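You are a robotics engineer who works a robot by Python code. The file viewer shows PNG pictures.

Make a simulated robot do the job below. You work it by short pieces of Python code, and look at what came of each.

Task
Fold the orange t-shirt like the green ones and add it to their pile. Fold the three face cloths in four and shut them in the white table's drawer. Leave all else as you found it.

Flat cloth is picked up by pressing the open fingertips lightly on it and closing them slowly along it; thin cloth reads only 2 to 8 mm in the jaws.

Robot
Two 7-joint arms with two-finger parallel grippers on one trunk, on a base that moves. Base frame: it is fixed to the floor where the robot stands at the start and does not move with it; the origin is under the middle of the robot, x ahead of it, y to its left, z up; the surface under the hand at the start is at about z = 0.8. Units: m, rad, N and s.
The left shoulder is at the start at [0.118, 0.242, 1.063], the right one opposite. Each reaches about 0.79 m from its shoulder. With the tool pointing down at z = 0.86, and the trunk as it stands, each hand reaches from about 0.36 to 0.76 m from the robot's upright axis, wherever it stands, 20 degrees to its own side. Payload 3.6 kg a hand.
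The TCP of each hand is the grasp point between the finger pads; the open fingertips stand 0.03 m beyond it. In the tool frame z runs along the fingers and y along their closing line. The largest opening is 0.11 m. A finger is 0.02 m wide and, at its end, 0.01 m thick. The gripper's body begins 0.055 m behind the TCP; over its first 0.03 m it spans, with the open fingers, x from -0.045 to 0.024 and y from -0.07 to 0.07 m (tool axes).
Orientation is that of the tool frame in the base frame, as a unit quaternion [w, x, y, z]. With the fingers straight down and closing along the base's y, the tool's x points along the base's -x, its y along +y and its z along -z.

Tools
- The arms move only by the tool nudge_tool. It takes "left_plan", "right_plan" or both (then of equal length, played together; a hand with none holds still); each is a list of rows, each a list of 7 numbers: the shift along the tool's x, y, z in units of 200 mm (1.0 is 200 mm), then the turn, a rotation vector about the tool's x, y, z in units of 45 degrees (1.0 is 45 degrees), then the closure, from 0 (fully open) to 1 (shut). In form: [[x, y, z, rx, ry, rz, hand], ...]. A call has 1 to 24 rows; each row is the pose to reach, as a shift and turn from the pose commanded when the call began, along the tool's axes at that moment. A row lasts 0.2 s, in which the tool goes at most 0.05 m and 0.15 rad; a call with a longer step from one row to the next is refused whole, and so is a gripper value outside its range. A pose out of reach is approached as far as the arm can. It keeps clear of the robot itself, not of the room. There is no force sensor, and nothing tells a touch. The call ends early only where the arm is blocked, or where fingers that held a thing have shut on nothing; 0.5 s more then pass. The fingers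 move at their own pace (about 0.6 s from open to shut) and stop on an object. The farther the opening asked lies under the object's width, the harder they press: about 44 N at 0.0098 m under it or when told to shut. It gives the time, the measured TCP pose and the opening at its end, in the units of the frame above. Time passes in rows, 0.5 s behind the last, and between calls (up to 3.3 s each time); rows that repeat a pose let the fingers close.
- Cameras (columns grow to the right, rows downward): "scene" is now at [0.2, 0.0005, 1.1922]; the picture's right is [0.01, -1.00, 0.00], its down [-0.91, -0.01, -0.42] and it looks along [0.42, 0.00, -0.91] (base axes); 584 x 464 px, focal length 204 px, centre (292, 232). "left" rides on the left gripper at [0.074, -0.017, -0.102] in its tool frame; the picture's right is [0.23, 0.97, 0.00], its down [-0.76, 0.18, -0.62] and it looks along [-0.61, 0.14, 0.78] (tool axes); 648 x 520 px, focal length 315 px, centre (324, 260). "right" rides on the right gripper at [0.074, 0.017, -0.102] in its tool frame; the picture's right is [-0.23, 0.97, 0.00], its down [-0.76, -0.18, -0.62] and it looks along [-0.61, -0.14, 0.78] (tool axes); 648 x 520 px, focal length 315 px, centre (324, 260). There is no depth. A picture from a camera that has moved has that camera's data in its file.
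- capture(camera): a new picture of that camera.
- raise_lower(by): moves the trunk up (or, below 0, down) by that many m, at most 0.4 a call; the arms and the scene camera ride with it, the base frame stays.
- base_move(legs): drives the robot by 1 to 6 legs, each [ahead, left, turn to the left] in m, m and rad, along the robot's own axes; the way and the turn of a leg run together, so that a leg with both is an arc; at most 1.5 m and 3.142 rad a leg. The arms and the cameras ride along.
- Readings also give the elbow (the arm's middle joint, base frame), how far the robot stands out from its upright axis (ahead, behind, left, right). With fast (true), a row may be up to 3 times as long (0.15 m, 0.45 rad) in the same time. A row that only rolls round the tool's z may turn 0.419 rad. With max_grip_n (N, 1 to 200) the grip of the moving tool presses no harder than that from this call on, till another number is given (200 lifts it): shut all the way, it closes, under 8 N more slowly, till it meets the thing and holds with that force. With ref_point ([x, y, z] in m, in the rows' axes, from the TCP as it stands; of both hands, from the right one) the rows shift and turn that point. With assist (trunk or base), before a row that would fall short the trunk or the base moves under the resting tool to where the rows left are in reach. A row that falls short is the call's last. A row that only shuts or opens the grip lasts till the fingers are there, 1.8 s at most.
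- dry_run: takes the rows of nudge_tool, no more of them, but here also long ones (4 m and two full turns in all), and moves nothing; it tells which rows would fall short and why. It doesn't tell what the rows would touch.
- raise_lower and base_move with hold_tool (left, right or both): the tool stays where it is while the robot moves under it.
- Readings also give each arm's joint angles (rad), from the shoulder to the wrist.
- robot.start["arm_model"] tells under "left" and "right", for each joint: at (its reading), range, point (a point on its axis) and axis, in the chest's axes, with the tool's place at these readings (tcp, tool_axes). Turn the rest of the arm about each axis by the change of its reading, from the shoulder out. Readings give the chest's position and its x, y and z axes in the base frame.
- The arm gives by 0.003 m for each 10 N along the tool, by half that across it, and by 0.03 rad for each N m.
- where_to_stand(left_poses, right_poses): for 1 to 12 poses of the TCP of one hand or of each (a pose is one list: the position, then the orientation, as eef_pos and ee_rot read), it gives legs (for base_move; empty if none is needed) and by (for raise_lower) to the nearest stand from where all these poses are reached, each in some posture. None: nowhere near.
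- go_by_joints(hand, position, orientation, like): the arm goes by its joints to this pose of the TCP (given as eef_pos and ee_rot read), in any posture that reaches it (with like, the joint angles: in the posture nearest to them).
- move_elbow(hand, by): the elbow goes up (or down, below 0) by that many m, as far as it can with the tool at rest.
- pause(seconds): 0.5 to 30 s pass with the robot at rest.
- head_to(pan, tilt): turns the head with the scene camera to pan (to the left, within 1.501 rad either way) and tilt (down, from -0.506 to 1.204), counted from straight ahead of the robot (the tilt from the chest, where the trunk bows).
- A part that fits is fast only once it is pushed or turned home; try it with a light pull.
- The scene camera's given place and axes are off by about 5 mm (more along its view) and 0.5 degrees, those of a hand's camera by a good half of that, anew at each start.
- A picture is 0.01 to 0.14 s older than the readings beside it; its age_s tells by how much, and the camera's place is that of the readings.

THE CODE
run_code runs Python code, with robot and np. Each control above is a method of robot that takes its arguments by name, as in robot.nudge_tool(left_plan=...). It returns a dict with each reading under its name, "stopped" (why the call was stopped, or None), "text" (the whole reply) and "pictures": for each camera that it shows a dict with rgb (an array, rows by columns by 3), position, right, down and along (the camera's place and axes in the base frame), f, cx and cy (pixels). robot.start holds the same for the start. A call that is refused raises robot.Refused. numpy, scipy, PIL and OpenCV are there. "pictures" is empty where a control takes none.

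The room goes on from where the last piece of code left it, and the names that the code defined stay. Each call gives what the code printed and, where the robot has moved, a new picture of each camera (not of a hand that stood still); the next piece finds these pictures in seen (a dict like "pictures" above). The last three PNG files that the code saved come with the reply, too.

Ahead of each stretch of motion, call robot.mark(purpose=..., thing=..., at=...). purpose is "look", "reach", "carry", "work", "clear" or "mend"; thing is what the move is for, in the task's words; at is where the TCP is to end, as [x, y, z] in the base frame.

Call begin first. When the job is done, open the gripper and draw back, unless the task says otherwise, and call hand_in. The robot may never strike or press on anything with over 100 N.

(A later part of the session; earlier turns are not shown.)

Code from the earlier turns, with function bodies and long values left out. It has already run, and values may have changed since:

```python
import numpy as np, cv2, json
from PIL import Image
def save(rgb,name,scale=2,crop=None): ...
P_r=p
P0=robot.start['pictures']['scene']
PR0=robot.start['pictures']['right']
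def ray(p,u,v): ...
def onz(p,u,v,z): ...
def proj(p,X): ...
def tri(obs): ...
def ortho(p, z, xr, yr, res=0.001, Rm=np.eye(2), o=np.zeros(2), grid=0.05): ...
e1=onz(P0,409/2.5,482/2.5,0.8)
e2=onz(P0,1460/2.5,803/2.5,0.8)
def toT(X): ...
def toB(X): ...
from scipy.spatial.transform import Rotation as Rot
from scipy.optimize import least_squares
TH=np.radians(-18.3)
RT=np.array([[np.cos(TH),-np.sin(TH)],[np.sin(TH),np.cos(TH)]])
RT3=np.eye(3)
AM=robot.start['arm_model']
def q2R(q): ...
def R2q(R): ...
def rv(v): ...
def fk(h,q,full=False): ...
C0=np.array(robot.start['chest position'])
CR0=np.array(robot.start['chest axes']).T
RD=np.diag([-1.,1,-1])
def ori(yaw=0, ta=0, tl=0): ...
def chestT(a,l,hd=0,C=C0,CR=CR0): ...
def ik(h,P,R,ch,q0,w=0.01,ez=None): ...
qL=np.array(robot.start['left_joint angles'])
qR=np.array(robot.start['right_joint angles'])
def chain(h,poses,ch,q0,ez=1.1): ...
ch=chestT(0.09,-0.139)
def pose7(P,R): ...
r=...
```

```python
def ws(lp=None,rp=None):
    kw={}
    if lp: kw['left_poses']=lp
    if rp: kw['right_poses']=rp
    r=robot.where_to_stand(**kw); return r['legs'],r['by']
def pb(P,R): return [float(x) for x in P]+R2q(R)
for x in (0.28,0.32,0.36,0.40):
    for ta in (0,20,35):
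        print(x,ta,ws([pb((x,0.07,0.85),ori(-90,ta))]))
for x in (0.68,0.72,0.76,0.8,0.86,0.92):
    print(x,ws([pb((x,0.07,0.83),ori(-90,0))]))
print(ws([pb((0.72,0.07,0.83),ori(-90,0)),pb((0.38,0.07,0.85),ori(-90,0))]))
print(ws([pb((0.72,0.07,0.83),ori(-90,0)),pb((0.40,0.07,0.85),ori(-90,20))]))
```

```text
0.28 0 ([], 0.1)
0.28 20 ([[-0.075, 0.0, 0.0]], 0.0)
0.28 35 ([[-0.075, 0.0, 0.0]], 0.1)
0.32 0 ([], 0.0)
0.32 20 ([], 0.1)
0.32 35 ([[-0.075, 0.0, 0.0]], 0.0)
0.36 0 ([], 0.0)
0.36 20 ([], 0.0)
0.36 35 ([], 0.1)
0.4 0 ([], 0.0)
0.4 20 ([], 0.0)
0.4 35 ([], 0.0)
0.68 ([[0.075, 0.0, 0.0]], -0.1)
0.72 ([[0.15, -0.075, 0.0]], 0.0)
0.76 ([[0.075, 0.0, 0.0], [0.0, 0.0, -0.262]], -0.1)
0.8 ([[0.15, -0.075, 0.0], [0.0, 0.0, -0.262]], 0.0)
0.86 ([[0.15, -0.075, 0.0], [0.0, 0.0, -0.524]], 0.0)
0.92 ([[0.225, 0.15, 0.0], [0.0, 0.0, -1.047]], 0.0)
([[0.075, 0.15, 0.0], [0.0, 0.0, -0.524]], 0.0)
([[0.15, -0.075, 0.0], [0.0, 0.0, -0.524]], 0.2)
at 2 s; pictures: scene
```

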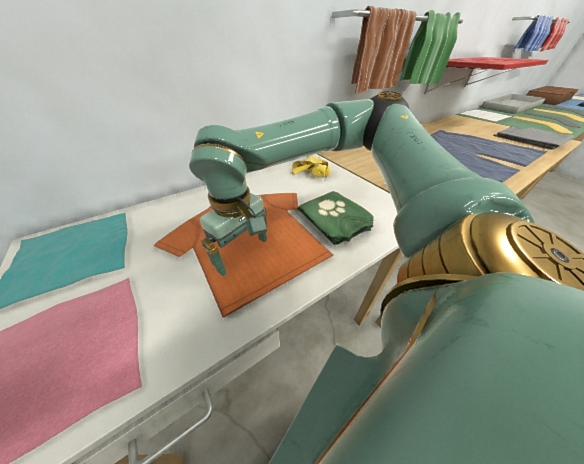

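```python
ch=chestT(0.12,-0.139)
qR2=qR.copy();qR2[6]+=np.pi
print('left flap')
chain('left',[((0.73,0.06,.83),(0,0,0)),((0.73,-0.055,.94),(0,0,10)),((0.73,-0.17,.84),(0,0,20))],ch,qL)
q=chain('right',[((0.46,-0.01,.83),(-180,0,0)),((0.46,-0.055,.87),(-180,0,15)),((0.46,-0.1,.84),(-180,0,30))],ch,qR2)
print('right flap')
q=chain('right',[((0.73,-0.34,.83),(-180,0,0)),((0.73,-0.22,.94),(-180,0,-10)),((0.73,-0.11,.84),(-180,0,-20))],ch,q)
print('half')
q[6]+=1.57
chain('right',[((0.8,-0.2,.83),(90,0,0)),((0.64,-0.2,1.0),(90,10,0)),((0.48,-0.2,.85),(90,20,0)),((0.48,-0.2,.85),(90,0,0))],ch,q)
chain('left',[((0.8,-0.075,.83),(-90,0,0)),((0.64,-0.075,1.0),(-90,10,0)),((0.48,-0.075,.85),(-90,20,0))],ch,qL)
```

```text
left flap
left (0.73, 0.06, 0.83) (0, 0, 0) [ 1.95  0.56 -1.88  1.4   2.18 -1.6   1.29] err 0.000 0.0 [0.52 0.25 1.08]
left (0.73, -0.055, 0.94) (0, 0, 10) [ 2.02  0.19 -1.65  1.18  2.4  -2.16  1.72] err 0.000 0.0 [0.55 0.13 1.12]
left (0.73, -0.17, 0.84) (0, 0, 20) [ 1.78 -0.37 -1.65  0.48  2.12 -2.18  1.6 ] err 0.001 0.2 [ 0.52 -0.04  1.04]
right (0.46, -0.01, 0.83) (-180, 0, 0) [ 1.97 -0.23 -1.79  1.73 -1.95  1.56  1.48] err 0.000 0.0 [ 0.53 -0.28  1.09]
right (0.46, -0.055, 0.87) (-180, 0, 15) [ 1.97  0.08 -1.7   2.08 -2.02  1.38  1.63] err 0.000 0.0 [ 0.55 -0.38  1.1 ]
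right (0.46, -0.1, 0.84) (-180, 0, 30) [ 1.98  0.34 -1.91  2.31 -2.2   0.93  1.87] err 0.000 0.0 [ 0.54 -0.46  1.09]
right flap
right (0.73, -0.34, 0.83) (-180, 0, 0) [ 2.03  0.54 -2.02  1.41 -1.78  1.49  0.36] err 0.000 0.0 [ 0.52 -0.52  1.1 ]
right (0.73, -0.22, 0.94) (-180, 0, -10) [ 2.06  0.18 -1.71  1.17 -2.16  2.1   0.25] err 0.000 0.0 [ 0.54 -0.41  1.12]
right (0.73, -0.11, 0.84) (-180, 0, -20) [ 1.81 -0.37 -1.74  0.48 -2.42  2.14  0.1 ] err 0.000 0.1 [ 0.52 -0.24  1.05]
half
right (0.8, -0.2, 0.83) (90, 0, 0) [ 1.86 -0.05 -1.87  0.57 -1.83  1.7   1.65] err 0.000 0.0 [ 0.55 -0.34  1.06]
right (0.64, -0.2, 1.0) (90, 10, 0) [ 2.01  0.38 -1.37  1.75 -2.33  2.21  2.16] err 0.000 0.0 [ 0.53 -0.47  1.12]
right (0.48, -0.2, 0.85) (90, 20, 0) [ 1.82  0.35 -1.69  2.46 -2.7   2.09  2.97] err 0.000 0.0 [ 0.54 -0.46  1.05]
right (0.48, -0.2, 0.85) (90, 0, 0) [ 1.95  0.41 -1.75  2.28 -2.1   1.68  2.92] err 0.000 0.0 [ 0.53 -0.48  1.09]
left (0.8, -0.075, 0.83) (-90, 0, 0) [ 1.85 -0.03 -1.84  0.59  2.32 -1.71 -0.44] err 0.000 0.0 [0.55 0.06 1.06]
left (0.64, -0.075, 1.0) (-90, 10, 0) [ 2.02  0.4  -1.39  1.76  2.37 -2.18  0.56] err 0.000 0.0 [0.53 0.2  1.12]
left (0.48, -0.075, 0.85) (-90, 20, 0) [ 1.97  0.33 -1.82  2.47  1.79 -1.88  1.2 ] err 0.000 0.0 [0.54 0.18 1.09]
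at 2 s; pictures: none, as the robot has not moved
```

```python
X,res=tri([(P0,470+655/7,100+738/7),(P_r,270+398/7,140+455/7)]);print('paw',toT(X),res)
X2,res=tri([(P0,470+528/7,100+768/7),(P_r,270+370/7,140+507/7)]);print('toe',toT(X2),res)
ST={}
def upd(r):
    global S
    S=r
    return r
S=robot.start
def base_pose():
    c=np.array(S['chest position']);ax=np.array(S['chest axes'])
    y=ax[1]; hd=np.arctan2(-y[0],y[1])
    return hd
def drive_to(a,l,hd_deg=0,cur=None,**kw):
    x,y,h=cur if cur is not None else S['robot x, y, heading']
    if cur is None: h=base_pose()
    tgt=toB([a,l,0])[:2]; th=TH+np.radians(hd_deg)-h
    d=np.array([[np.cos(h),np.sin(h)],[-np.sin(h),np.cos(h)]])@(tgt-np.array([x,y]))
    if abs(th)>1e-4:
        V=np.array([[np.sin(th),-(1-np.cos(th))],[1-np.cos(th),np.sin(th)]])/th
        d=np.linalg.solve(V,d)
    r=upd(robot.base_move(legs=[[float(d[0]),float(d[1]),float(th)]],**kw))
    print('stopped',r['stopped'],'pos',toT(list(r['robot x, y, heading'][:2])+[0]),'hd',np.degrees(base_pose()-TH))
    return r
assert X[2]<0.85
robot.mark(purpose="reach",thing="orange t-shirt",at=[float(v) for v in toB([0.565,0.04,0.945])])
r=drive_to(0.12,-0.139,0,cur=(0,0,0))
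r=upd(robot.head_to(pan=0.0,tilt=0.95))
print(r['text'])
def cap(c):
    return robot.capture(camera=c)['pictures'][c]
P1=cap('scene')
def omap(p,name,z=0.8,ar=(0.3,1.02),lr=(-0.7,0.46),res=0.0008,grid=0.05):
    Image.fromarray(ortho(p,z,ar,lr,res=res,Rm=RT,grid=grid)).save(name)
omap(P1,'o0.png')
```

```text
paw [ 0.5928 -0.398   0.8311] [array([ 0.2, -1.2]), array([0.5, 0.5])]
toe [ 0.5757 -0.368   0.8246] [array([ 0.1, -1.1]), array([0.5, 0.5])]
stopped None pos [ 0.1155 -0.138   0.    ] hd 0.1513102790010003
time: 5.4
left_eef_pos: [0.5465, -0.1339, 0.9448]
left_ee_rot: [-0.002, 0.158, 0.987, -0.001]
left_grip_width: 0.1099
left_joint angles: [1.974, 0.829, -1.464, 2.14, 2.464, -2.084, 2.035]
left_elbow: [0.539, 0.1529, 1.0949]
right_eef_pos: [0.4258, -0.5392, 0.8907]
right_ee_rot: [-0.001, 0.156, 0.988, 0.0]
right_grip_width: 0.1099
right_joint angles: [2.108, 0.997, -1.813, 2.147, -2.018, 1.778, -2.571]
right_elbow: [0.207, -0.727, 1.106]
trunk travel left (down, up): [-0.181, 0.582]
robot x, y, heading: [0.0663, -0.1673, -0.315]
stands out: [0.51, 0.32, 0.52, 0.56]
chest position: [0.1617, -0.1986, 1.0681]
chest axes: [[0.9139, -0.2994, -0.2742], [0.3114, 0.9503, 0.0], [0.2606, -0.0854, 0.9617]]
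head pan, tilt: [-0.002, 0.949]
at 5 s; pictures: scene, right, left, o0.png
```

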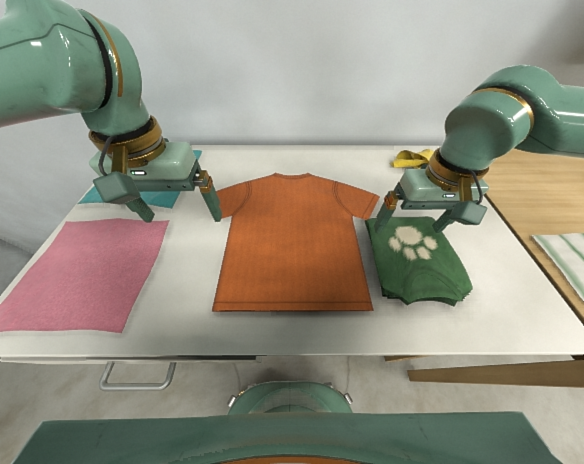

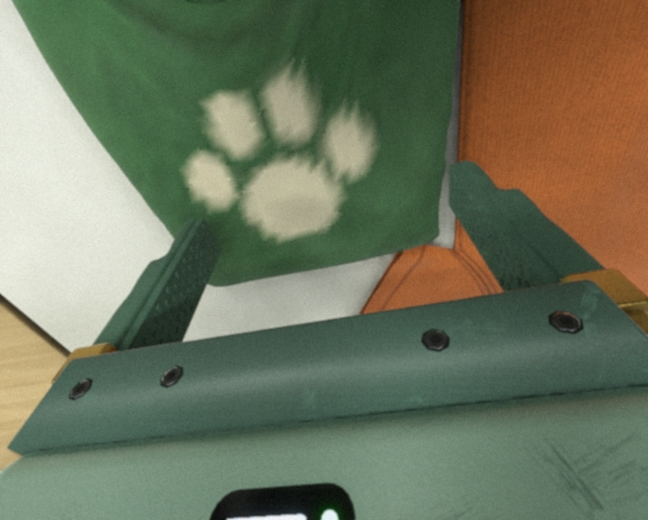

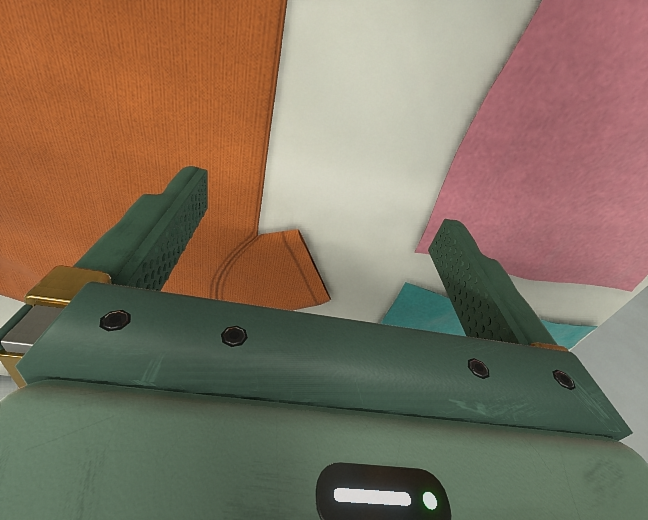

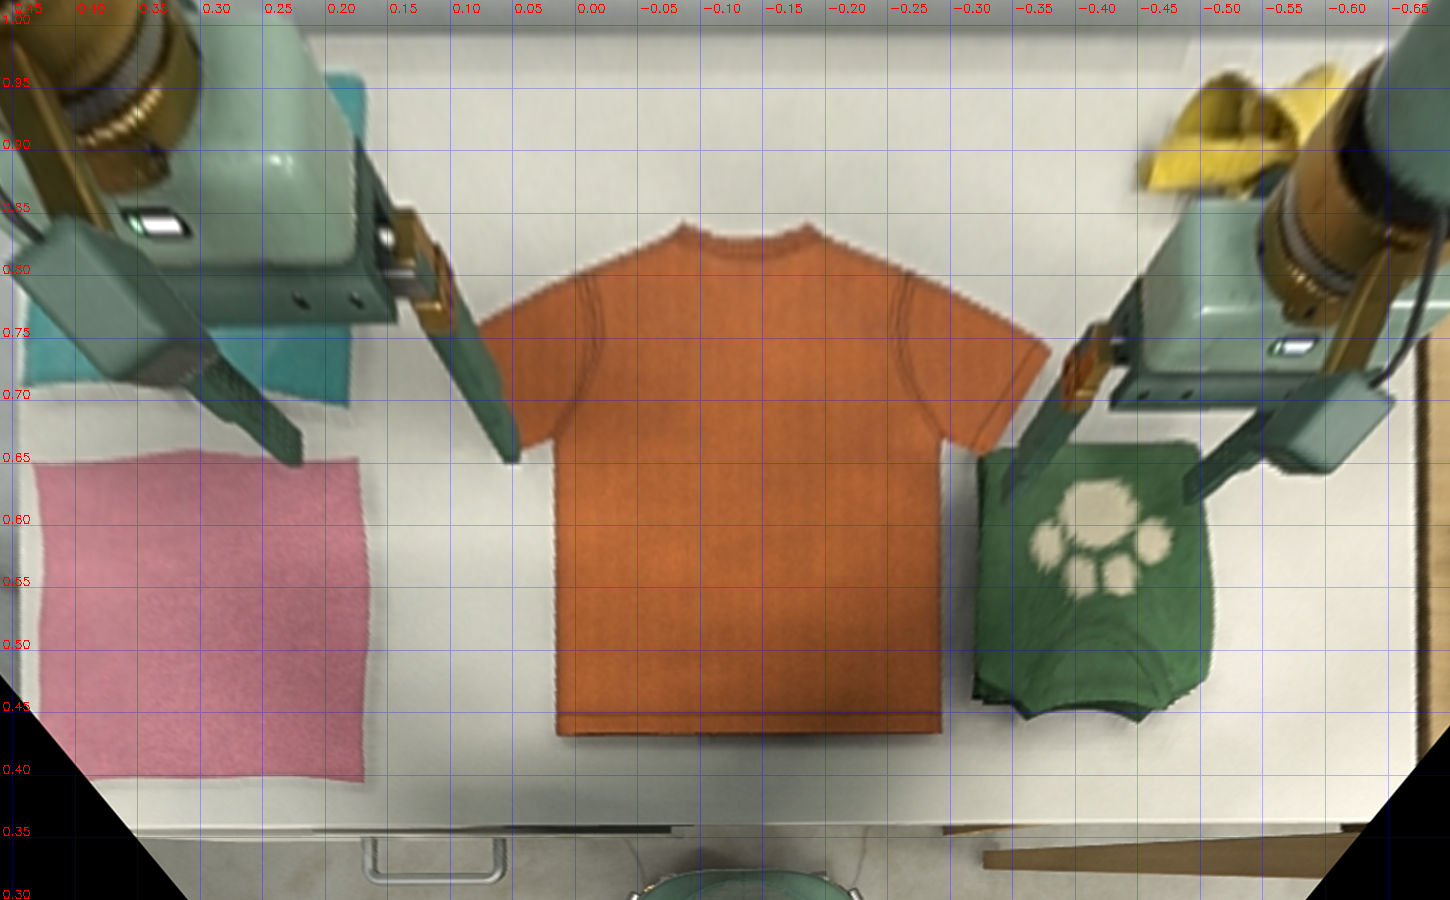

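```python
PL1=seen['left'];PR1=seen['right']
omap(PL1,'l.png',ar=(0.42,0.8),lr=(-0.15,0.3),res=0.0005,grid=0.02)
omap(P1,'g.png',z=0.828,ar=(0.4,0.72),lr=(-0.55,-0.25),res=0.0004,grid=0.02)
save(P1['rgb'],'a.png',7,(350,190,490,320))
for n,(u,v) in dict(armpit=(259,235),sl1=(298,229),sl2=(331,300),pink=(415,252),teal=(406,282)).items(): print(n,toT(onz(PL1,u,v,0.802)))
print('R armpit',toT(onz(PR1,454,249,0.802)))
for h,P in(('left',PL1),('right',PR1)):
    R=q2R(S[h+'_ee_rot']);p=np.array(S[h+'_eef_pos'])
    for sy in(-1,1):
        print(h,sy,[np.round(proj(P,p+R@np.array([x,sy*0.055,0.03])),1) for x in(-0.005,0.005)],[np.round(proj(P1,p+R@np.array([0,sy*0.06,0.03])),1)])
```

```text
armpit [0.663  0.0047 0.802 ]
sl1 [0.6479 0.0391 0.802 ]
sl2 [0.731  0.0915 0.802 ]
pink [0.6475 0.155  0.802 ]
teal [0.6865 0.1617 0.802 ]
R armpit [ 0.6594 -0.2959  0.802 ]
left -1 [array([208.1, 194.4]), array([208.2, 174.5])] [array([225. , 220.8])]
left 1 [array([427.7, 239.2]), array([436.4, 223. ])] [array([159. , 220.9])]
right -1 [array([218.7, 241.1]), array([210. , 224.8])] [array([437.7, 232.6])]
right 1 [array([439.6, 197. ]), array([439.6, 177. ])] [array([379.7, 232.8])]
at 5 s; pictures: l.png, g.png, a.png
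```

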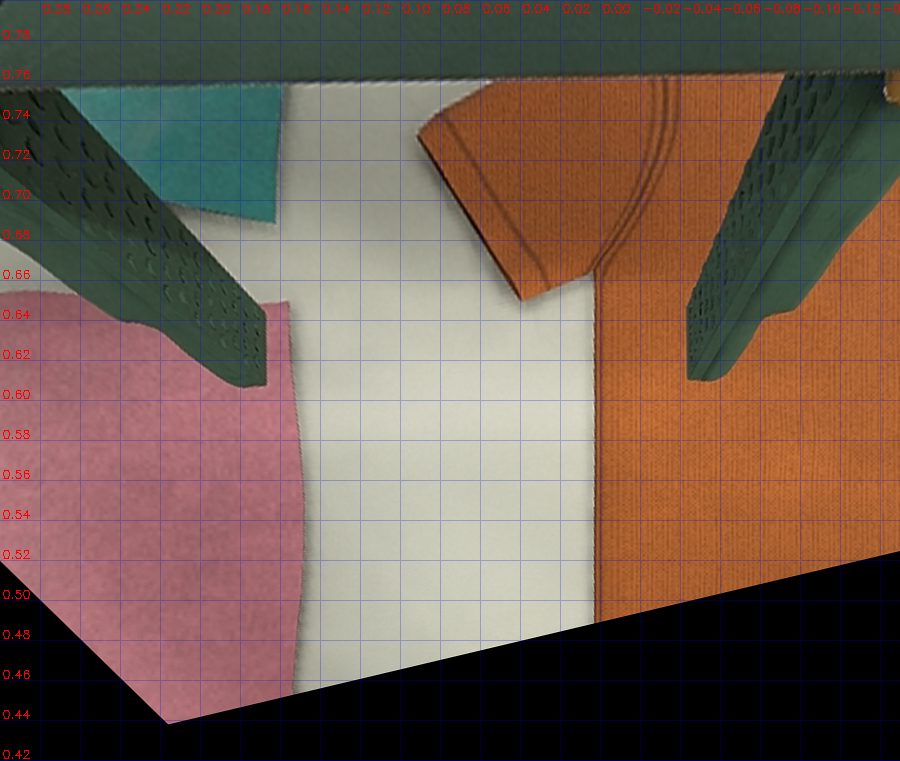

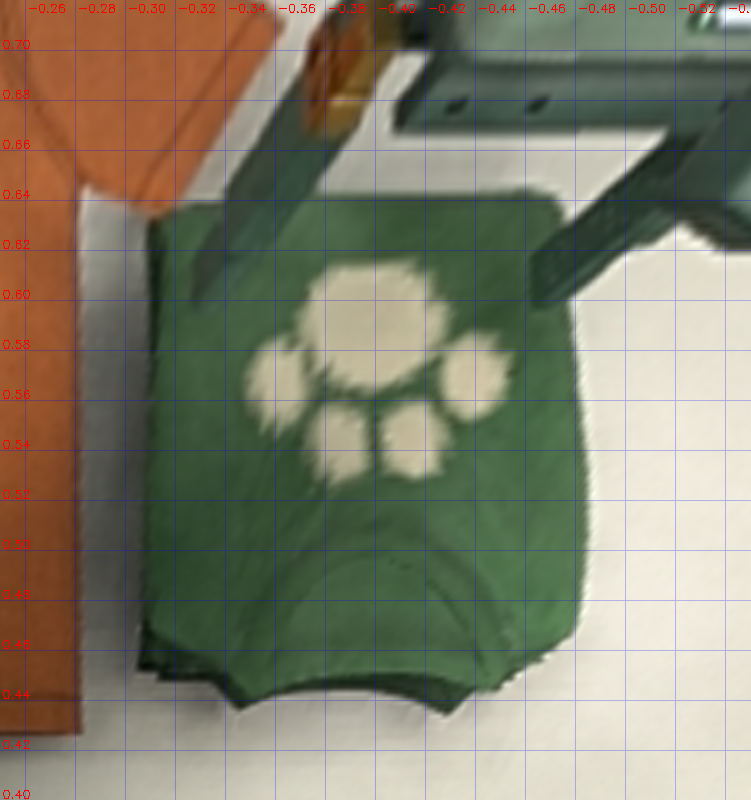

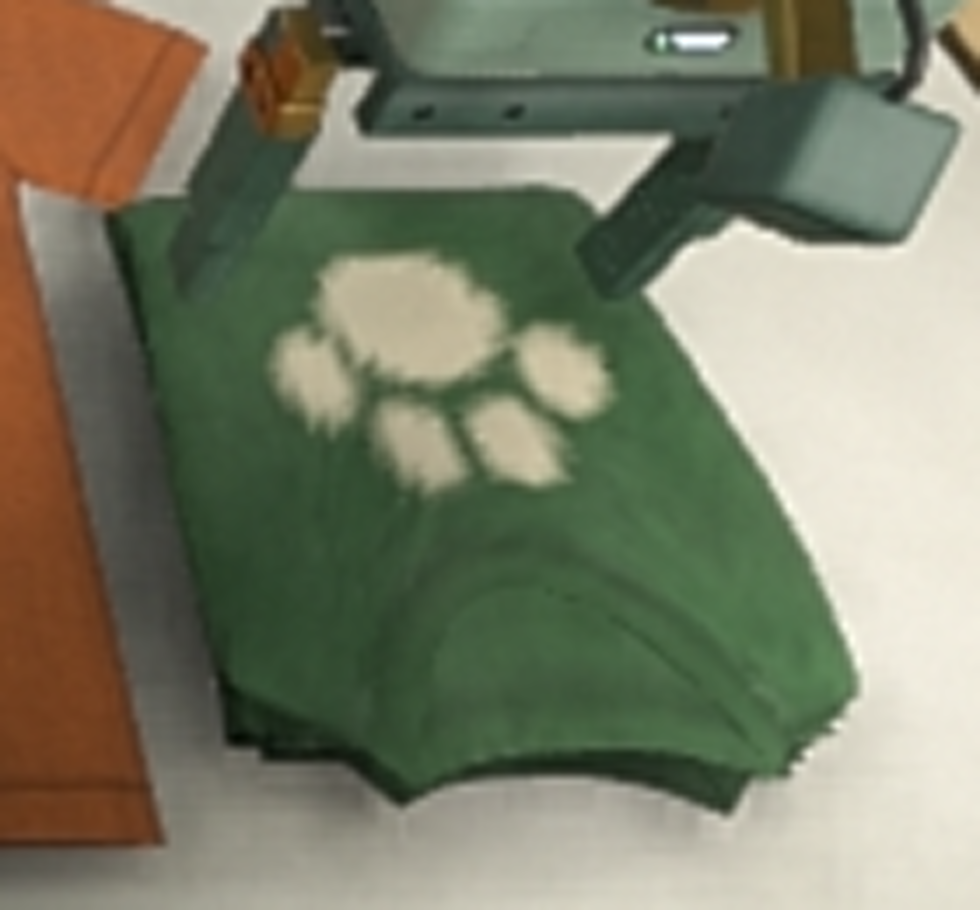

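```python
def refine(p,u,v,win=3):
    lab=cv2.cvtColor(p['rgb'],cv2.COLOR_RGB2LAB).astype(np.float32)
    g=cv2.cvtColor(p['rgb'],cv2.COLOR_RGB2GRAY).astype(np.float32)
    c=np.array([[[u-0.5,v-0.5]]],np.float32)
    cv2.cornerSubPix(g,c,(win,win),(-1,-1),(3,40,0.01))
    return c[0,0]+0.5
def fromo(x,y): # pixel of o0.png for P1
    return proj(P1,toB([1.02-y*0.0008,0.46-x*0.0008,0.8]))
picks={
'P0':{k:np.array(v)/2.5 for k,v in dict(A=(876,545),B=(1254,654),C=(918,360),D=(882,362),E=(851,301),G=(1323,407),H=(697,531),I=(775,336),J=(442,461),M=(561,288),K=(781,310),N=(579,254),O=(846,185)).items()},
'P_r':{k:np.array(v)/2.5 for k,v in dict(A=(556,792),B=(833,637),C=(482,618),D=(450,642),E=(386,614),G=(742,483),F=(721,528),H=(354,966),I=(322,695),K=(311,670),O=(314,533)).items()},
'P1':{k:fromo(*v) for k,v in dict(A=(556,736),B=(942,733),C=(553,439),F=(943,438),G=(1051,351),H=(365,783),I=(359,458),M=(33,464),K=(349,407),N=(23,384)).items()},
'PL0':dict(H=(91,48),J=(395,216)),
'PR0':dict(A=(526,24),G=(3,350)),
'PL1':dict(C=(259,235),D=(298,229),E=(331,300),I=(415,252),K=(406,282),M=(631,291),N=(598,326)),
'PR1':dict(F=(454,249))}
tiles=[]
def tile(p,u,v,lab,r=10,sc=7):
    M=np.array([[sc,0,-(u-0.5-r)*sc],[0,sc,-(v-0.5-r)*sc]],np.float32)
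    t=cv2.warpAffine(p['rgb'],M,(2*r*sc,2*r*sc),flags=cv2.INTER_CUBIC)
    cv2.drawMarker(t,(r*sc,r*sc),(0,0,255),cv2.MARKER_CROSS,10,1)
    cv2.putText(t,lab,(2,12),cv2.FONT_HERSHEY_SIMPLEX,0.45,(255,0,0),1)
    return t
def sheet(tiles,name,n=10):
    tiles=list(tiles)
    while len(tiles)%n: tiles.append(np.zeros_like(tiles[0]))
    Image.fromarray(np.vstack([np.hstack(tiles[i:i+n]) for i in range(0,len(tiles),n)])).save(name)
for pn,d in picks.items():
    p=globals()[pn]
    for k,(u,v) in d.items():
        tiles.append(tile(p,u,v,pn+k))
sheet(tiles,'t.png')
t2=[]
for pn,lst in dict(P0=[(145,168),(216,168),(383,184),(444,184)],P1=[(149,218),(217,218),(376,229),(437,229)],P_r=[(223,272),(263,238)],PL0=[(207,170),(207,212),(444,220),(428,251)],PR0=[(450,166),(451,205),(205,219),(220,250)]).items():
    for u,v in lst: t2.append(tile(globals()[pn],u,v,'%s %d,%d'%(pn,u,v),r=12,sc=10))
sheet(t2,'t2.png',6)
```

```text
at 5 s; pictures: t.png, t2.png
```

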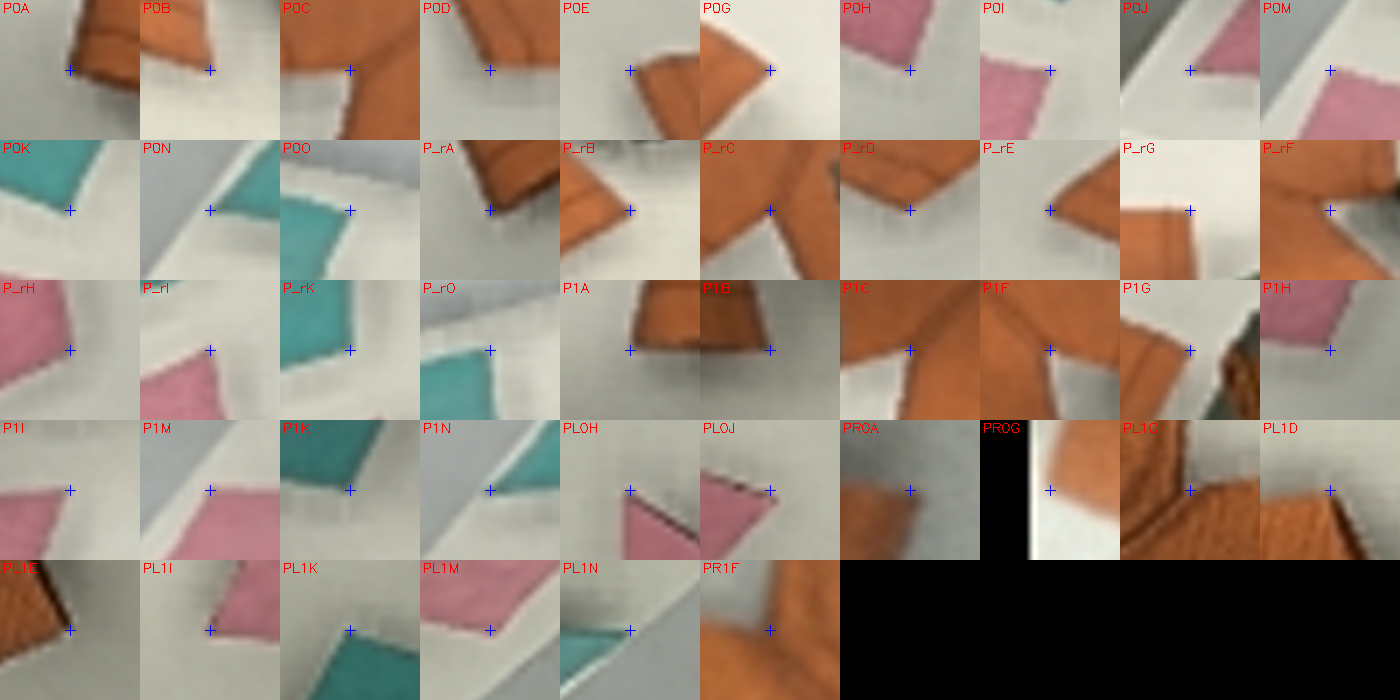

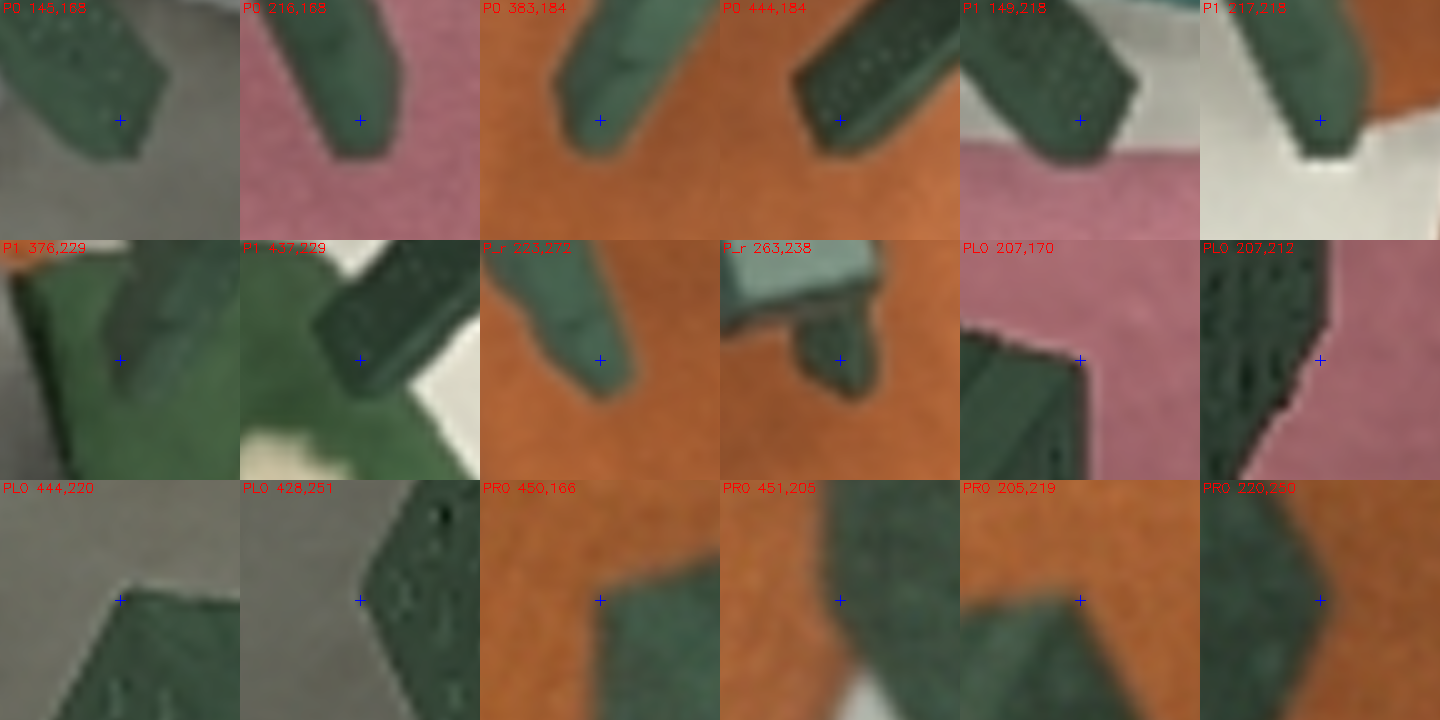

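```python
picks['PR0']['A']=(528,24.5);picks['PL1']['C']=(258,235);picks['PL0']['J']=(396,217);picks['PL0']['H']=(90,48)
S0=robot.start;S1=S
tips=[('PL0','left',S0,.01,-1,207.8,170.3),('PL0','left',S0,-.01,-1,208,208.5),('PL0','left',S0,.01,1,444.5,219),('PL0','left',S0,-.01,1,428,250.5),
('PR0','right',S0,.01,1,449.6,165),('PR0','right',S0,-.01,1,449,204),('PR0','right',S0,.01,-1,204.5,218.7),('PR0','right',S0,-.01,-1,221.3,250),
('P0','left',S0,.01,1,146.7,171.8),('P0','left',S0,-.01,1,150,163.5),('P0','left',S0,.01,-1,213.5,171.8),
('P0','right',S0,.01,1,384.8,187.6),('P0','right',S0,.01,-1,442,187.3),('P0','right',S0,-.01,-1,439.2,180),
('P1','left',S1,.01,1,151.7,222.3),('P1','left',S1,-.01,1,155,214.3),('P1','left',S1,.01,-1,215,221.7),
('P1','right',S1,.01,1,377.5,233),('P1','right',S1,.01,-1,435.5,232.6),('P1','right',S1,-.01,-1,432,225.5)]
camof=dict(P0='scene',P_r='scene',P1='scene',PL0='left',PL1='left',PR0='right',PR1='right')
def corr(p,d,off=np.zeros(3)):
    Rc=np.array([p['right'],p['down'],p['along']]).T
    U,_,Vt=np.linalg.svd(Rc);Rc=U@Vt
    R2=Rc@rv(d[3:6]); q=dict(p); q['position']=np.array(p['position'])+Rc@d[:3]+off
    q['right'],q['down'],q['along']=R2.T; return q
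names=sorted({k for d in picks.values() for k in d})
X0=[]
for n in names:
    pn=[a for a in picks if n in picks[a]][0]; X0.append(onz(globals()[pn],*picks[pn][n],0.8)[:2])
def unpack(x):
    return dict(scene=x[:6],left=x[6:12],right=x[12:18]),dict(left=x[18:21],right=x[21:24]),x[24],x[25:28],x[28:].reshape(-1,2)
Rz1=rv([0,0,base_pose()])
def res(x,pr=False):
    cal,off,zt,bo,L=unpack(x);e=[]
    cams={}
    for pn,c in camof.items():
        one=pn in('P1','PL1','PR1')
        o=np.zeros(3) if c=='scene' else (Rz1@off[c] if one else off[c])
        cams[pn]=corr(globals()[pn],cal[c],o)
    for pn,d in picks.items():
        for k,uv in d.items():
            X=np.array(list(L[names.index(k)])+[0.8+zt])
            if pn in('P1','PL1','PR1'): X=rv([0,0,bo[2]])@X+[bo[0],bo[1],0]
            r_=proj(cams[pn],X)-uv; e.append(r_/(0.6 if camof[pn]=='scene' else 1.2))
            if pr: print(pn,k,np.round(r_,1),end='; ')
    for pn,h,s_,xx,sy,u,v in tips:
        o=Rz1@off[h] if s_ is S1 else off[h]
        X=np.array(s_[h+'_eef_pos'])+o+q2R(s_[h+'_ee_rot'])@np.array([xx,sy*0.055,0.03])
        r_=proj(cams[pn],X)-[u,v]; e.append(r_/(0.6 if camof[pn]=='scene' else 1.5))
        if pr: print(pn,h,np.round(r_,1),end='; ')
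    e+= [cal['scene'][:3]/[.005,.005,.008],cal['scene'][3:]/0.009,cal['left'][:3]/.003,cal['left'][3:]/.005,cal['right'][:3]/.003,cal['right'][3:]/.005,off['left']/.003,off['right']/.003,[zt/0.02],bo/0.001]
    return np.concatenate(e)
sol=least_squares(res,np.concatenate([np.zeros(28),np.ravel(X0)]))
CAL,OFF,zt,bo,L=unpack(sol.x);res(sol.x,True)
cov=np.linalg.inv(sol.jac.T@sol.jac)
print('\n',CAL,OFF,zt,bo,sol.cost,np.sqrt(np.diag(cov))[18:25])
for n,l_ in zip(names,L): print(n,toT(list(l_)+[0]))
```

```text
P0 A [-0.2 -0.2]; P0 B [ 0.4 -0.2]; P0 C [ 0.6 -0.1]; P0 D [ 0.3 -0.1]; P0 E [ 0.4 -0.3]; P0 G [-0.2 -0.4]; P0 H [-0.   0.2]; P0 I [0.4 0. ]; P0 J [ 0.1 -0.1]; P0 M [ 0.2 -0.2]; P0 K [-0.3  0.3]; P0 N [-0.2  0.1]; P0 O [0.  0.4]; P_r A [0.4 0.6]; P_r B [0.4 0.1]; P_r C [-0.2  0.6]; P_r D [0.1 0.2]; P_r E [-0.5  0.1]; P_r G [0.1 0.1]; P_r F [-1.1 -0.6]; P_r H [ 0.3 -0.2]; P_r I [ 0.1 -0.3]; P_r K [ 0.2 -0.3]; P_r O [-0.2 -0.3]; P1 A [ 0.1 -0.8]; P1 B [-0.6 -0. ]; P1 C [-0.3 -0.2]; P1 F [-0.2  0.6]; P1 G [0.2 0.2]; P1 H [-0.2 -0.3]; P1 I [-0.3 -0. ]; P1 M [ 0.5 -0.1]; P1 K [-0.1  0. ]; P1 N [-0.3  0.7]; PL0 H [ 0.5 -0.3]; PL0 J [ 0.2 -0.1]; PR0 A [-0.  -0.3]; PR0 G [-0.1 -0.1]; PL1 C [-0.2  0. ]; PL1 D [0.4 0. ]; PL1 E [-0.3 -0.8]; PL1 I [ 0.4 -0.1]; PL1 K [0.1 0.3]; PL1 M [1.3 0. ]; PL1 N [-1.1  0.9]; PR1 F [-0.9 -0.4]; PL0 left [ 0.2 -0.8]; PL0 left [-0.   1.1]; PL0 left [-0.4 -0.7]; PL0 left [-1.5  0.4]; PR0 right [-0.4 -0.7]; PR0 right [-0.3  2.2]; PR0 right [ 0.1 -1.5]; PR0 right [1.6 0.9]; P0 left [0.3 0.1]; P0 left [ 0.6 -0.7]; P0 left [-0.6  0.3]; P0 right [-0.1 -0.1]; P0 right [-0.6  0.2]; P0 right [-1.  -0.8]; P1 left [-0.7  0.4]; P1 left [ 0.4 -0.4]; P1 left [-0.6  0.6]; P1 right [3.1 0.8]; P1 right [-0.1  0.7]; P1 right [-0.7 -0.2]; 
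 {'scene': array([ 0.0048,  0.0032,  0.0059, -0.0042,  0.0086,  0.0041]), 'left': array([-0.0017, -0.0026,  0.0021, -0.0004,  0.0048,  0.0075]), 'right': array([-0.0012, -0.0011,  0.0058,  0.0017, -0.0028,  0.001 ])} {'left': array([-0.0006,  0.0008,  0.0017]), 'right': array([-0.0021,  0.0013,  0.0041])} 0.0035823944323795528 [-0.0007 -0.001  -0.0003] 47.697095614409186 [0.0014 0.0015 0.0019 0.0013 0.0013 0.0018 0.0021]
A [0.4306 0.0049 0.    ]
B [ 0.4295 -0.2949  0.    ]
C [0.6599 0.0057 0.    ]
D [0.645  0.0411 0.    ]
E [0.7263 0.0916 0.    ]
F [ 0.6568 -0.2974  0.    ]
G [ 0.7253 -0.3832  0.    ]
H [0.3942 0.1538 0.    ]
I [0.6453 0.1559 0.    ]
J [0.3902 0.4016 0.    ]
K [0.6845 0.1624 0.    ]
M [0.642  0.4049 0.    ]
N [0.701  0.4121 0.    ]
O [0.9372 0.1467 0.    ]
at 5 s; pictures: none, as the robot has not moved
```

```python
from scipy.spatial.transform import Slerp
from scipy.interpolate import PchipInterpolator
def cap(c):
    p=robot.capture(camera=c)['pictures'][c]; return corr(p,CAL[c])
def sc(c): return corr(seen[c],CAL[c])
CMD={}
def sync(hs=('left','right')):
    for h in hs:
        g=CMD[h][2] if h in CMD else 0.0
        CMD[h]=(toT(S[h+'_eef_pos']),RT3.T@q2R(S[h+'_ee_rot']),g)
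sync()
def cl(w): return float(np.clip(1-w/0.11,0,1))
def torows(h,wps):
    P0_,R0_,_=CMD[h]; out=[]
    for P,R,g in wps:
        d=R0_.T@(np.asarray(P)-P0_)/0.2
        w=Rot.from_matrix(R0_.T@R).as_rotvec()/(np.pi/4)
        out.append([float(v) for v in d]+[float(v) for v in w]+[float(np.clip(g,0,1))])
    return out
def spline(h,keys,start=None,ease=True):
    # keys: (row index, P, R, closure); smooth through them
    st=start or CMD[h]
    ts=[0]+[k[0] for k in keys]; Ps=np.array([st[0]]+[k[1] for k in keys],float)
    Rs=[st[1]]+[k[2] for k in keys]; gs=np.array([st[2]]+[k[3] for k in keys],float)
    n=ts[-1]; t=np.arange(1,n+1)
    pad=0.0
    def ip(y):
        y=np.asarray(y,float)
        if ease:
            from scipy.interpolate import CubicHermiteSpline
            if len(ts)>2: d=PchipInterpolator(ts,y).derivative()(ts)
            else: d=np.array([y[1]-y[0]]*2)/n
            d[0]=0.4*(y[1]-y[0])/(ts[1]-ts[0]); d[-1]=0.3*(y[-1]-y[-2])/(ts[-1]-ts[-2])
            return CubicHermiteSpline(ts,y,d)(t)
        from scipy.interpolate import interp1d
        return interp1d(ts,y,axis=0)(t)
    Pp=ip(Ps); R_=Slerp(ts,Rot.from_matrix(Rs))(t).as_matrix(); g=np.interp(t,ts,gs)
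    return [(Pp[i],R_[i],g[i]) for i in range(n)]
def steps(h,wps):
    w=[CMD[h]]+list(wps)
    return max(np.linalg.norm(np.asarray(a[0])-b[0]) for a,b in zip(w,w[1:])),max(np.linalg.norm(Rot.from_matrix(a[1].T@b[1]).as_rotvec()) for a,b in zip(w,w[1:]))
def status():
    for h in('left','right'):
        P=toT(S[h+'_eef_pos']);R=RT3.T@q2R(S[h+'_ee_rot'])
        print(h,'P',P,'dev mm',np.round((P-CMD[h][0])*1000,1),'rot dev',np.round(np.degrees(Rot.from_matrix(R@CMD[h][1].T).as_rotvec()),1),'w',S[h+'_grip_width'],'q',S[h+'_joint angles'],'elb',np.round(toT(S[h+'_elbow']),2))
    print('t',S['time'],'stopped',S['stopped'],'chest',toT(S['chest position']))
def mv(left=None,right=None,dry=False,quiet=False,**kw):
    plans={}
    if left and right:
        n=max(len(left),len(right)); left=list(left)+[left[-1]]*(n-len(left)); right=list(right)+[right[-1]]*(n-len(right))
    for h,w in(('left',left),('right',right)):
        if w:
            plans[h+'_plan']=torows(h,w)
            if dry: print(h,len(w),'max step',np.round(steps(h,w),3))
    if dry:
        r=robot.dry_run(**plans); print(r['text']); return r
    r=upd(robot.nudge_tool(**plans,**kw))
    for h,w in(('left',left),('right',right)):
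        if w: CMD[h]=(np.asarray(w[-1][0],float),w[-1][1],w[-1][2])
    if not quiet or r['stopped']: status()
    if r['stopped']:
        print('STOPPED',r['text']); sync([h for h,w in(('left',left),('right',right)) if w])
    return r
def mark(purpose,thing,P): robot.mark(purpose=purpose,thing=thing,at=[float(v) for v in toB(P)])
P1c=corr(P1,CAL['scene'])
omap(P1c,'o0.png',z=0.8036,ar=(0.38,0.88),lr=(-0.52,0.16),res=0.0005,grid=0.02)
L=spline('left',[(6,(0.68,0.05,0.92),ori(0),cl(0.06)),(12,(0.725,0.052,0.852),ori(0),cl(0.04))])
R=spline('right',[(6,(0.49,-0.19,0.905),ori(0),cl(0.06)),(12,(0.445,-0.022,0.852),ori(0),cl(0.035))])
mv(L,R,dry=True)
```

```text
left 12 max step [0.025 0.001]
right 12 max step [0.041 0.001]
every row is in reach
at 5 s; pictures: scene, o0.png
```

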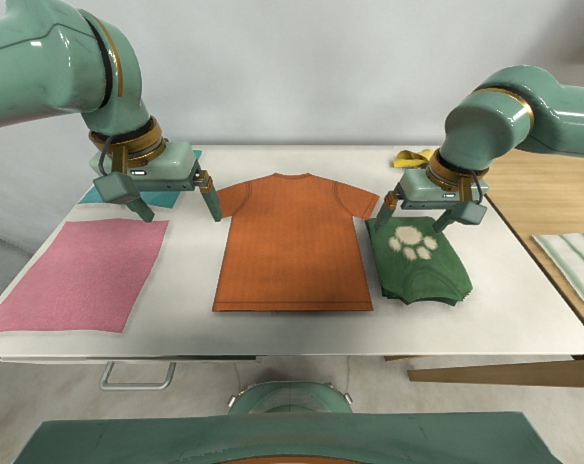

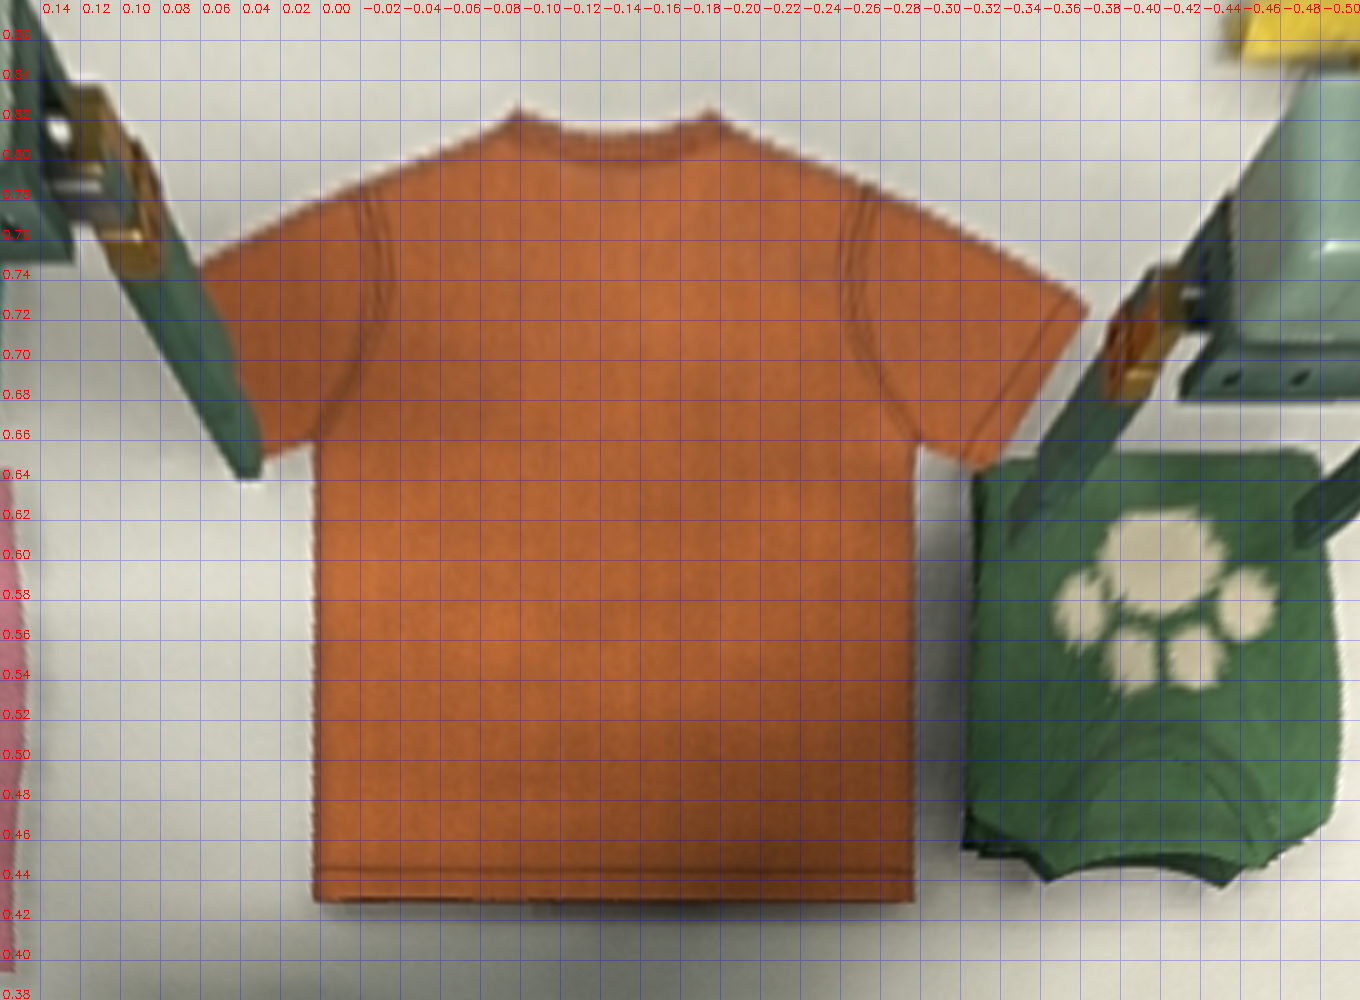

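```python
mark("reach","orange t-shirt (left sleeve and hem corner)",(0.725,0.052,0.831))
r=mv(L,R)
def hview(h,name,z=0.8036,rad=0.09,res=0.00025,ctr=None):
    p=sc(h); c=CMD[h][0] if ctr is None else ctr
    im=ortho(p,z,(c[0]-rad,c[0]+rad),(c[1]-rad,c[1]+rad),res=res,Rm=RT,grid=0.02)
    P=toT(S[h+'_eef_pos']);R=RT3.T@q2R(S[h+'_ee_rot']);w=S[h+'_grip_width']
    for sy in(-1,1):
        pts=np.array([P+R@np.array([x,sy*(w/2+y),0.03]) for x,y in((-.01,0),(.01,0),(.01,.01),(-.01,.01))])
        px=np.stack([(c[1]+rad-pts[:,1])/res,(c[0]+rad-pts[:,0])/res],-1).round().astype(np.int32)
        cv2.polylines(im,[px],True,(0,255,255),1)
    if name: Image.fromarray(im).save(name)
    return im
Image.fromarray(np.hstack([hview('left',None)[:719,:719],hview('right',None)[:719,:719]])).save('h.png')
```

```text
left P [0.725  0.0523 0.852 ] dev mm [-0.   0.3 -0. ] rot dev [-0.3  0.2  0.1] w 0.0399 q [1.681, 0.56, -1.368, 1.417, 2.1, -2.035, 1.515] elb [0.51 0.25 1.02]
right P [ 0.4445 -0.0223  0.852 ] dev mm [-0.5 -0.3  0. ] rot dev [0.2 0.1 0.1] w 0.035 q [1.901, -0.176, -1.67, 1.826, -2.086, 1.745, -1.681] elb [ 0.54 -0.3   1.08]
t 8.7 stopped None chest [ 0.216  -0.1376  1.0679]
at 9 s; pictures: scene, right, left, h.png
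```

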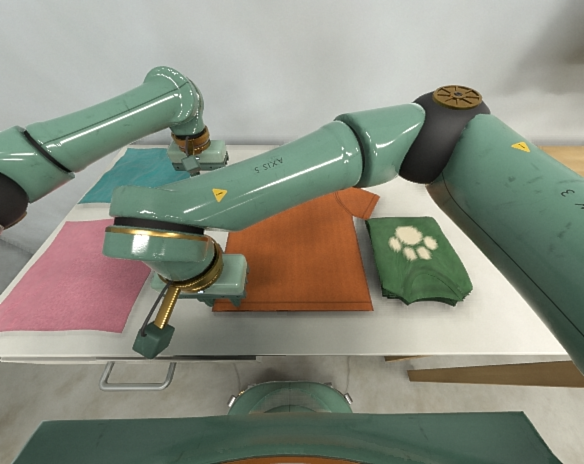

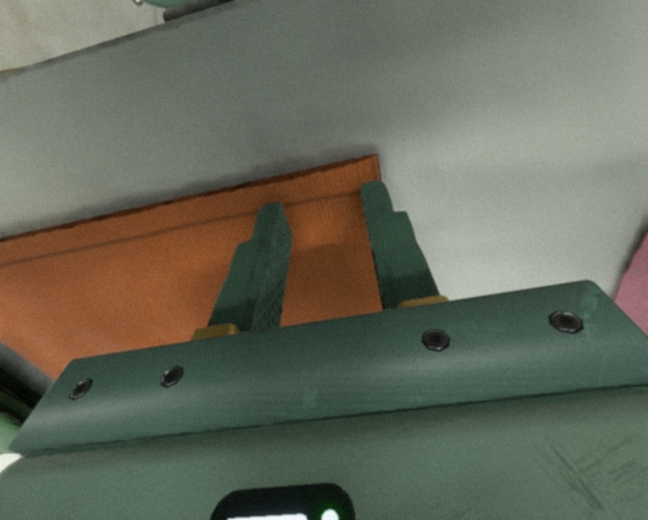

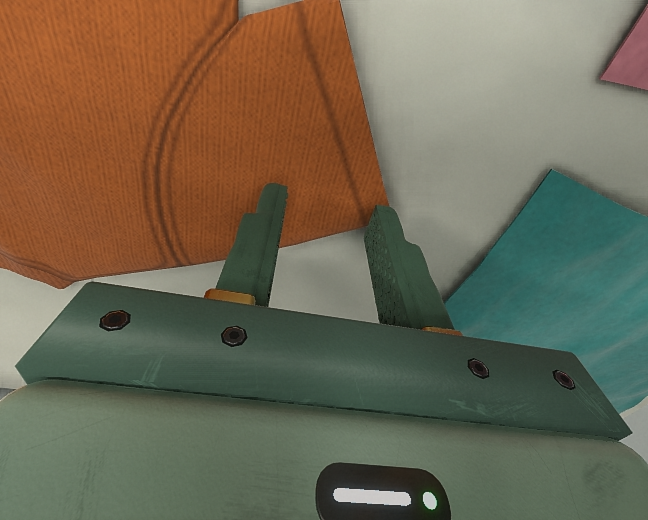

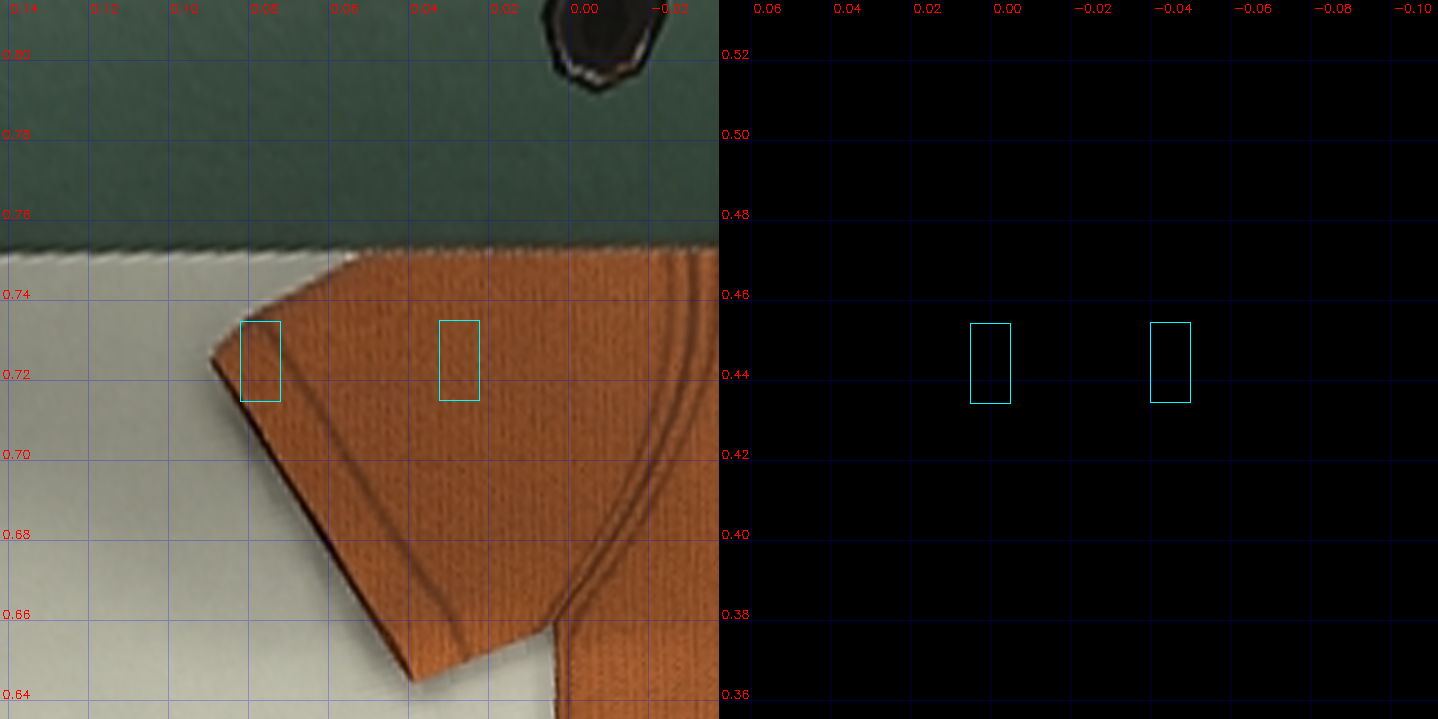

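```python
def sc(c): return cap(c)
def hv2(**kw):
    a,b=hview('left',None,**kw),hview('right',None,**kw); n=min(a.shape[0],b.shape[0])
    Image.fromarray(np.hstack([a[:n],b[:n]])).save('h.png')
hv2()
pl=cap('left');pr=cap('right')
print(toT(onz(pr,378,154,0.8036)),toT(onz(pl,238,18,0.8036)),toT(onz(pl,601,80,0.802)),toT(onz(pl,551,169,0.802)))
X,e=tri([(pr,378,154),(corr(PR0,CAL['right']),528,24.5)]);print(toT(X),e)
X,e=tri([(pl,239,18),(corr(PL1,CAL['left']),258,235)]);print(toT(X),e)
X,e=tri([(pl,551,169),(corr(PL1,CAL['left']),406,282)]);print(toT(X),e)
X,e=tri([(pl,600,80),(corr(PL1,CAL['left']),415,252)]);print(toT(X),e)
```

```text
[0.4303 0.0065 0.8036] [0.6613 0.0026 0.8036] [0.6478 0.1521 0.802 ] [0.6865 0.1573 0.802 ]
[0.4333 0.007  0.7951] [array([-0.6, -0.5]), array([0.3, 0.7])]
[0.6613 0.003  0.8003] [array([1.8, 0.1]), array([-0.7,  0.1])]
[0.6879 0.1622 0.7969] [array([0.8, 0.8]), array([-0.3, -0.4])]
[0.6479 0.1551 0.7982] [array([0.6, 0.5]), array([-0.2, -0.2])]
at 9 s; pictures: h.png
```

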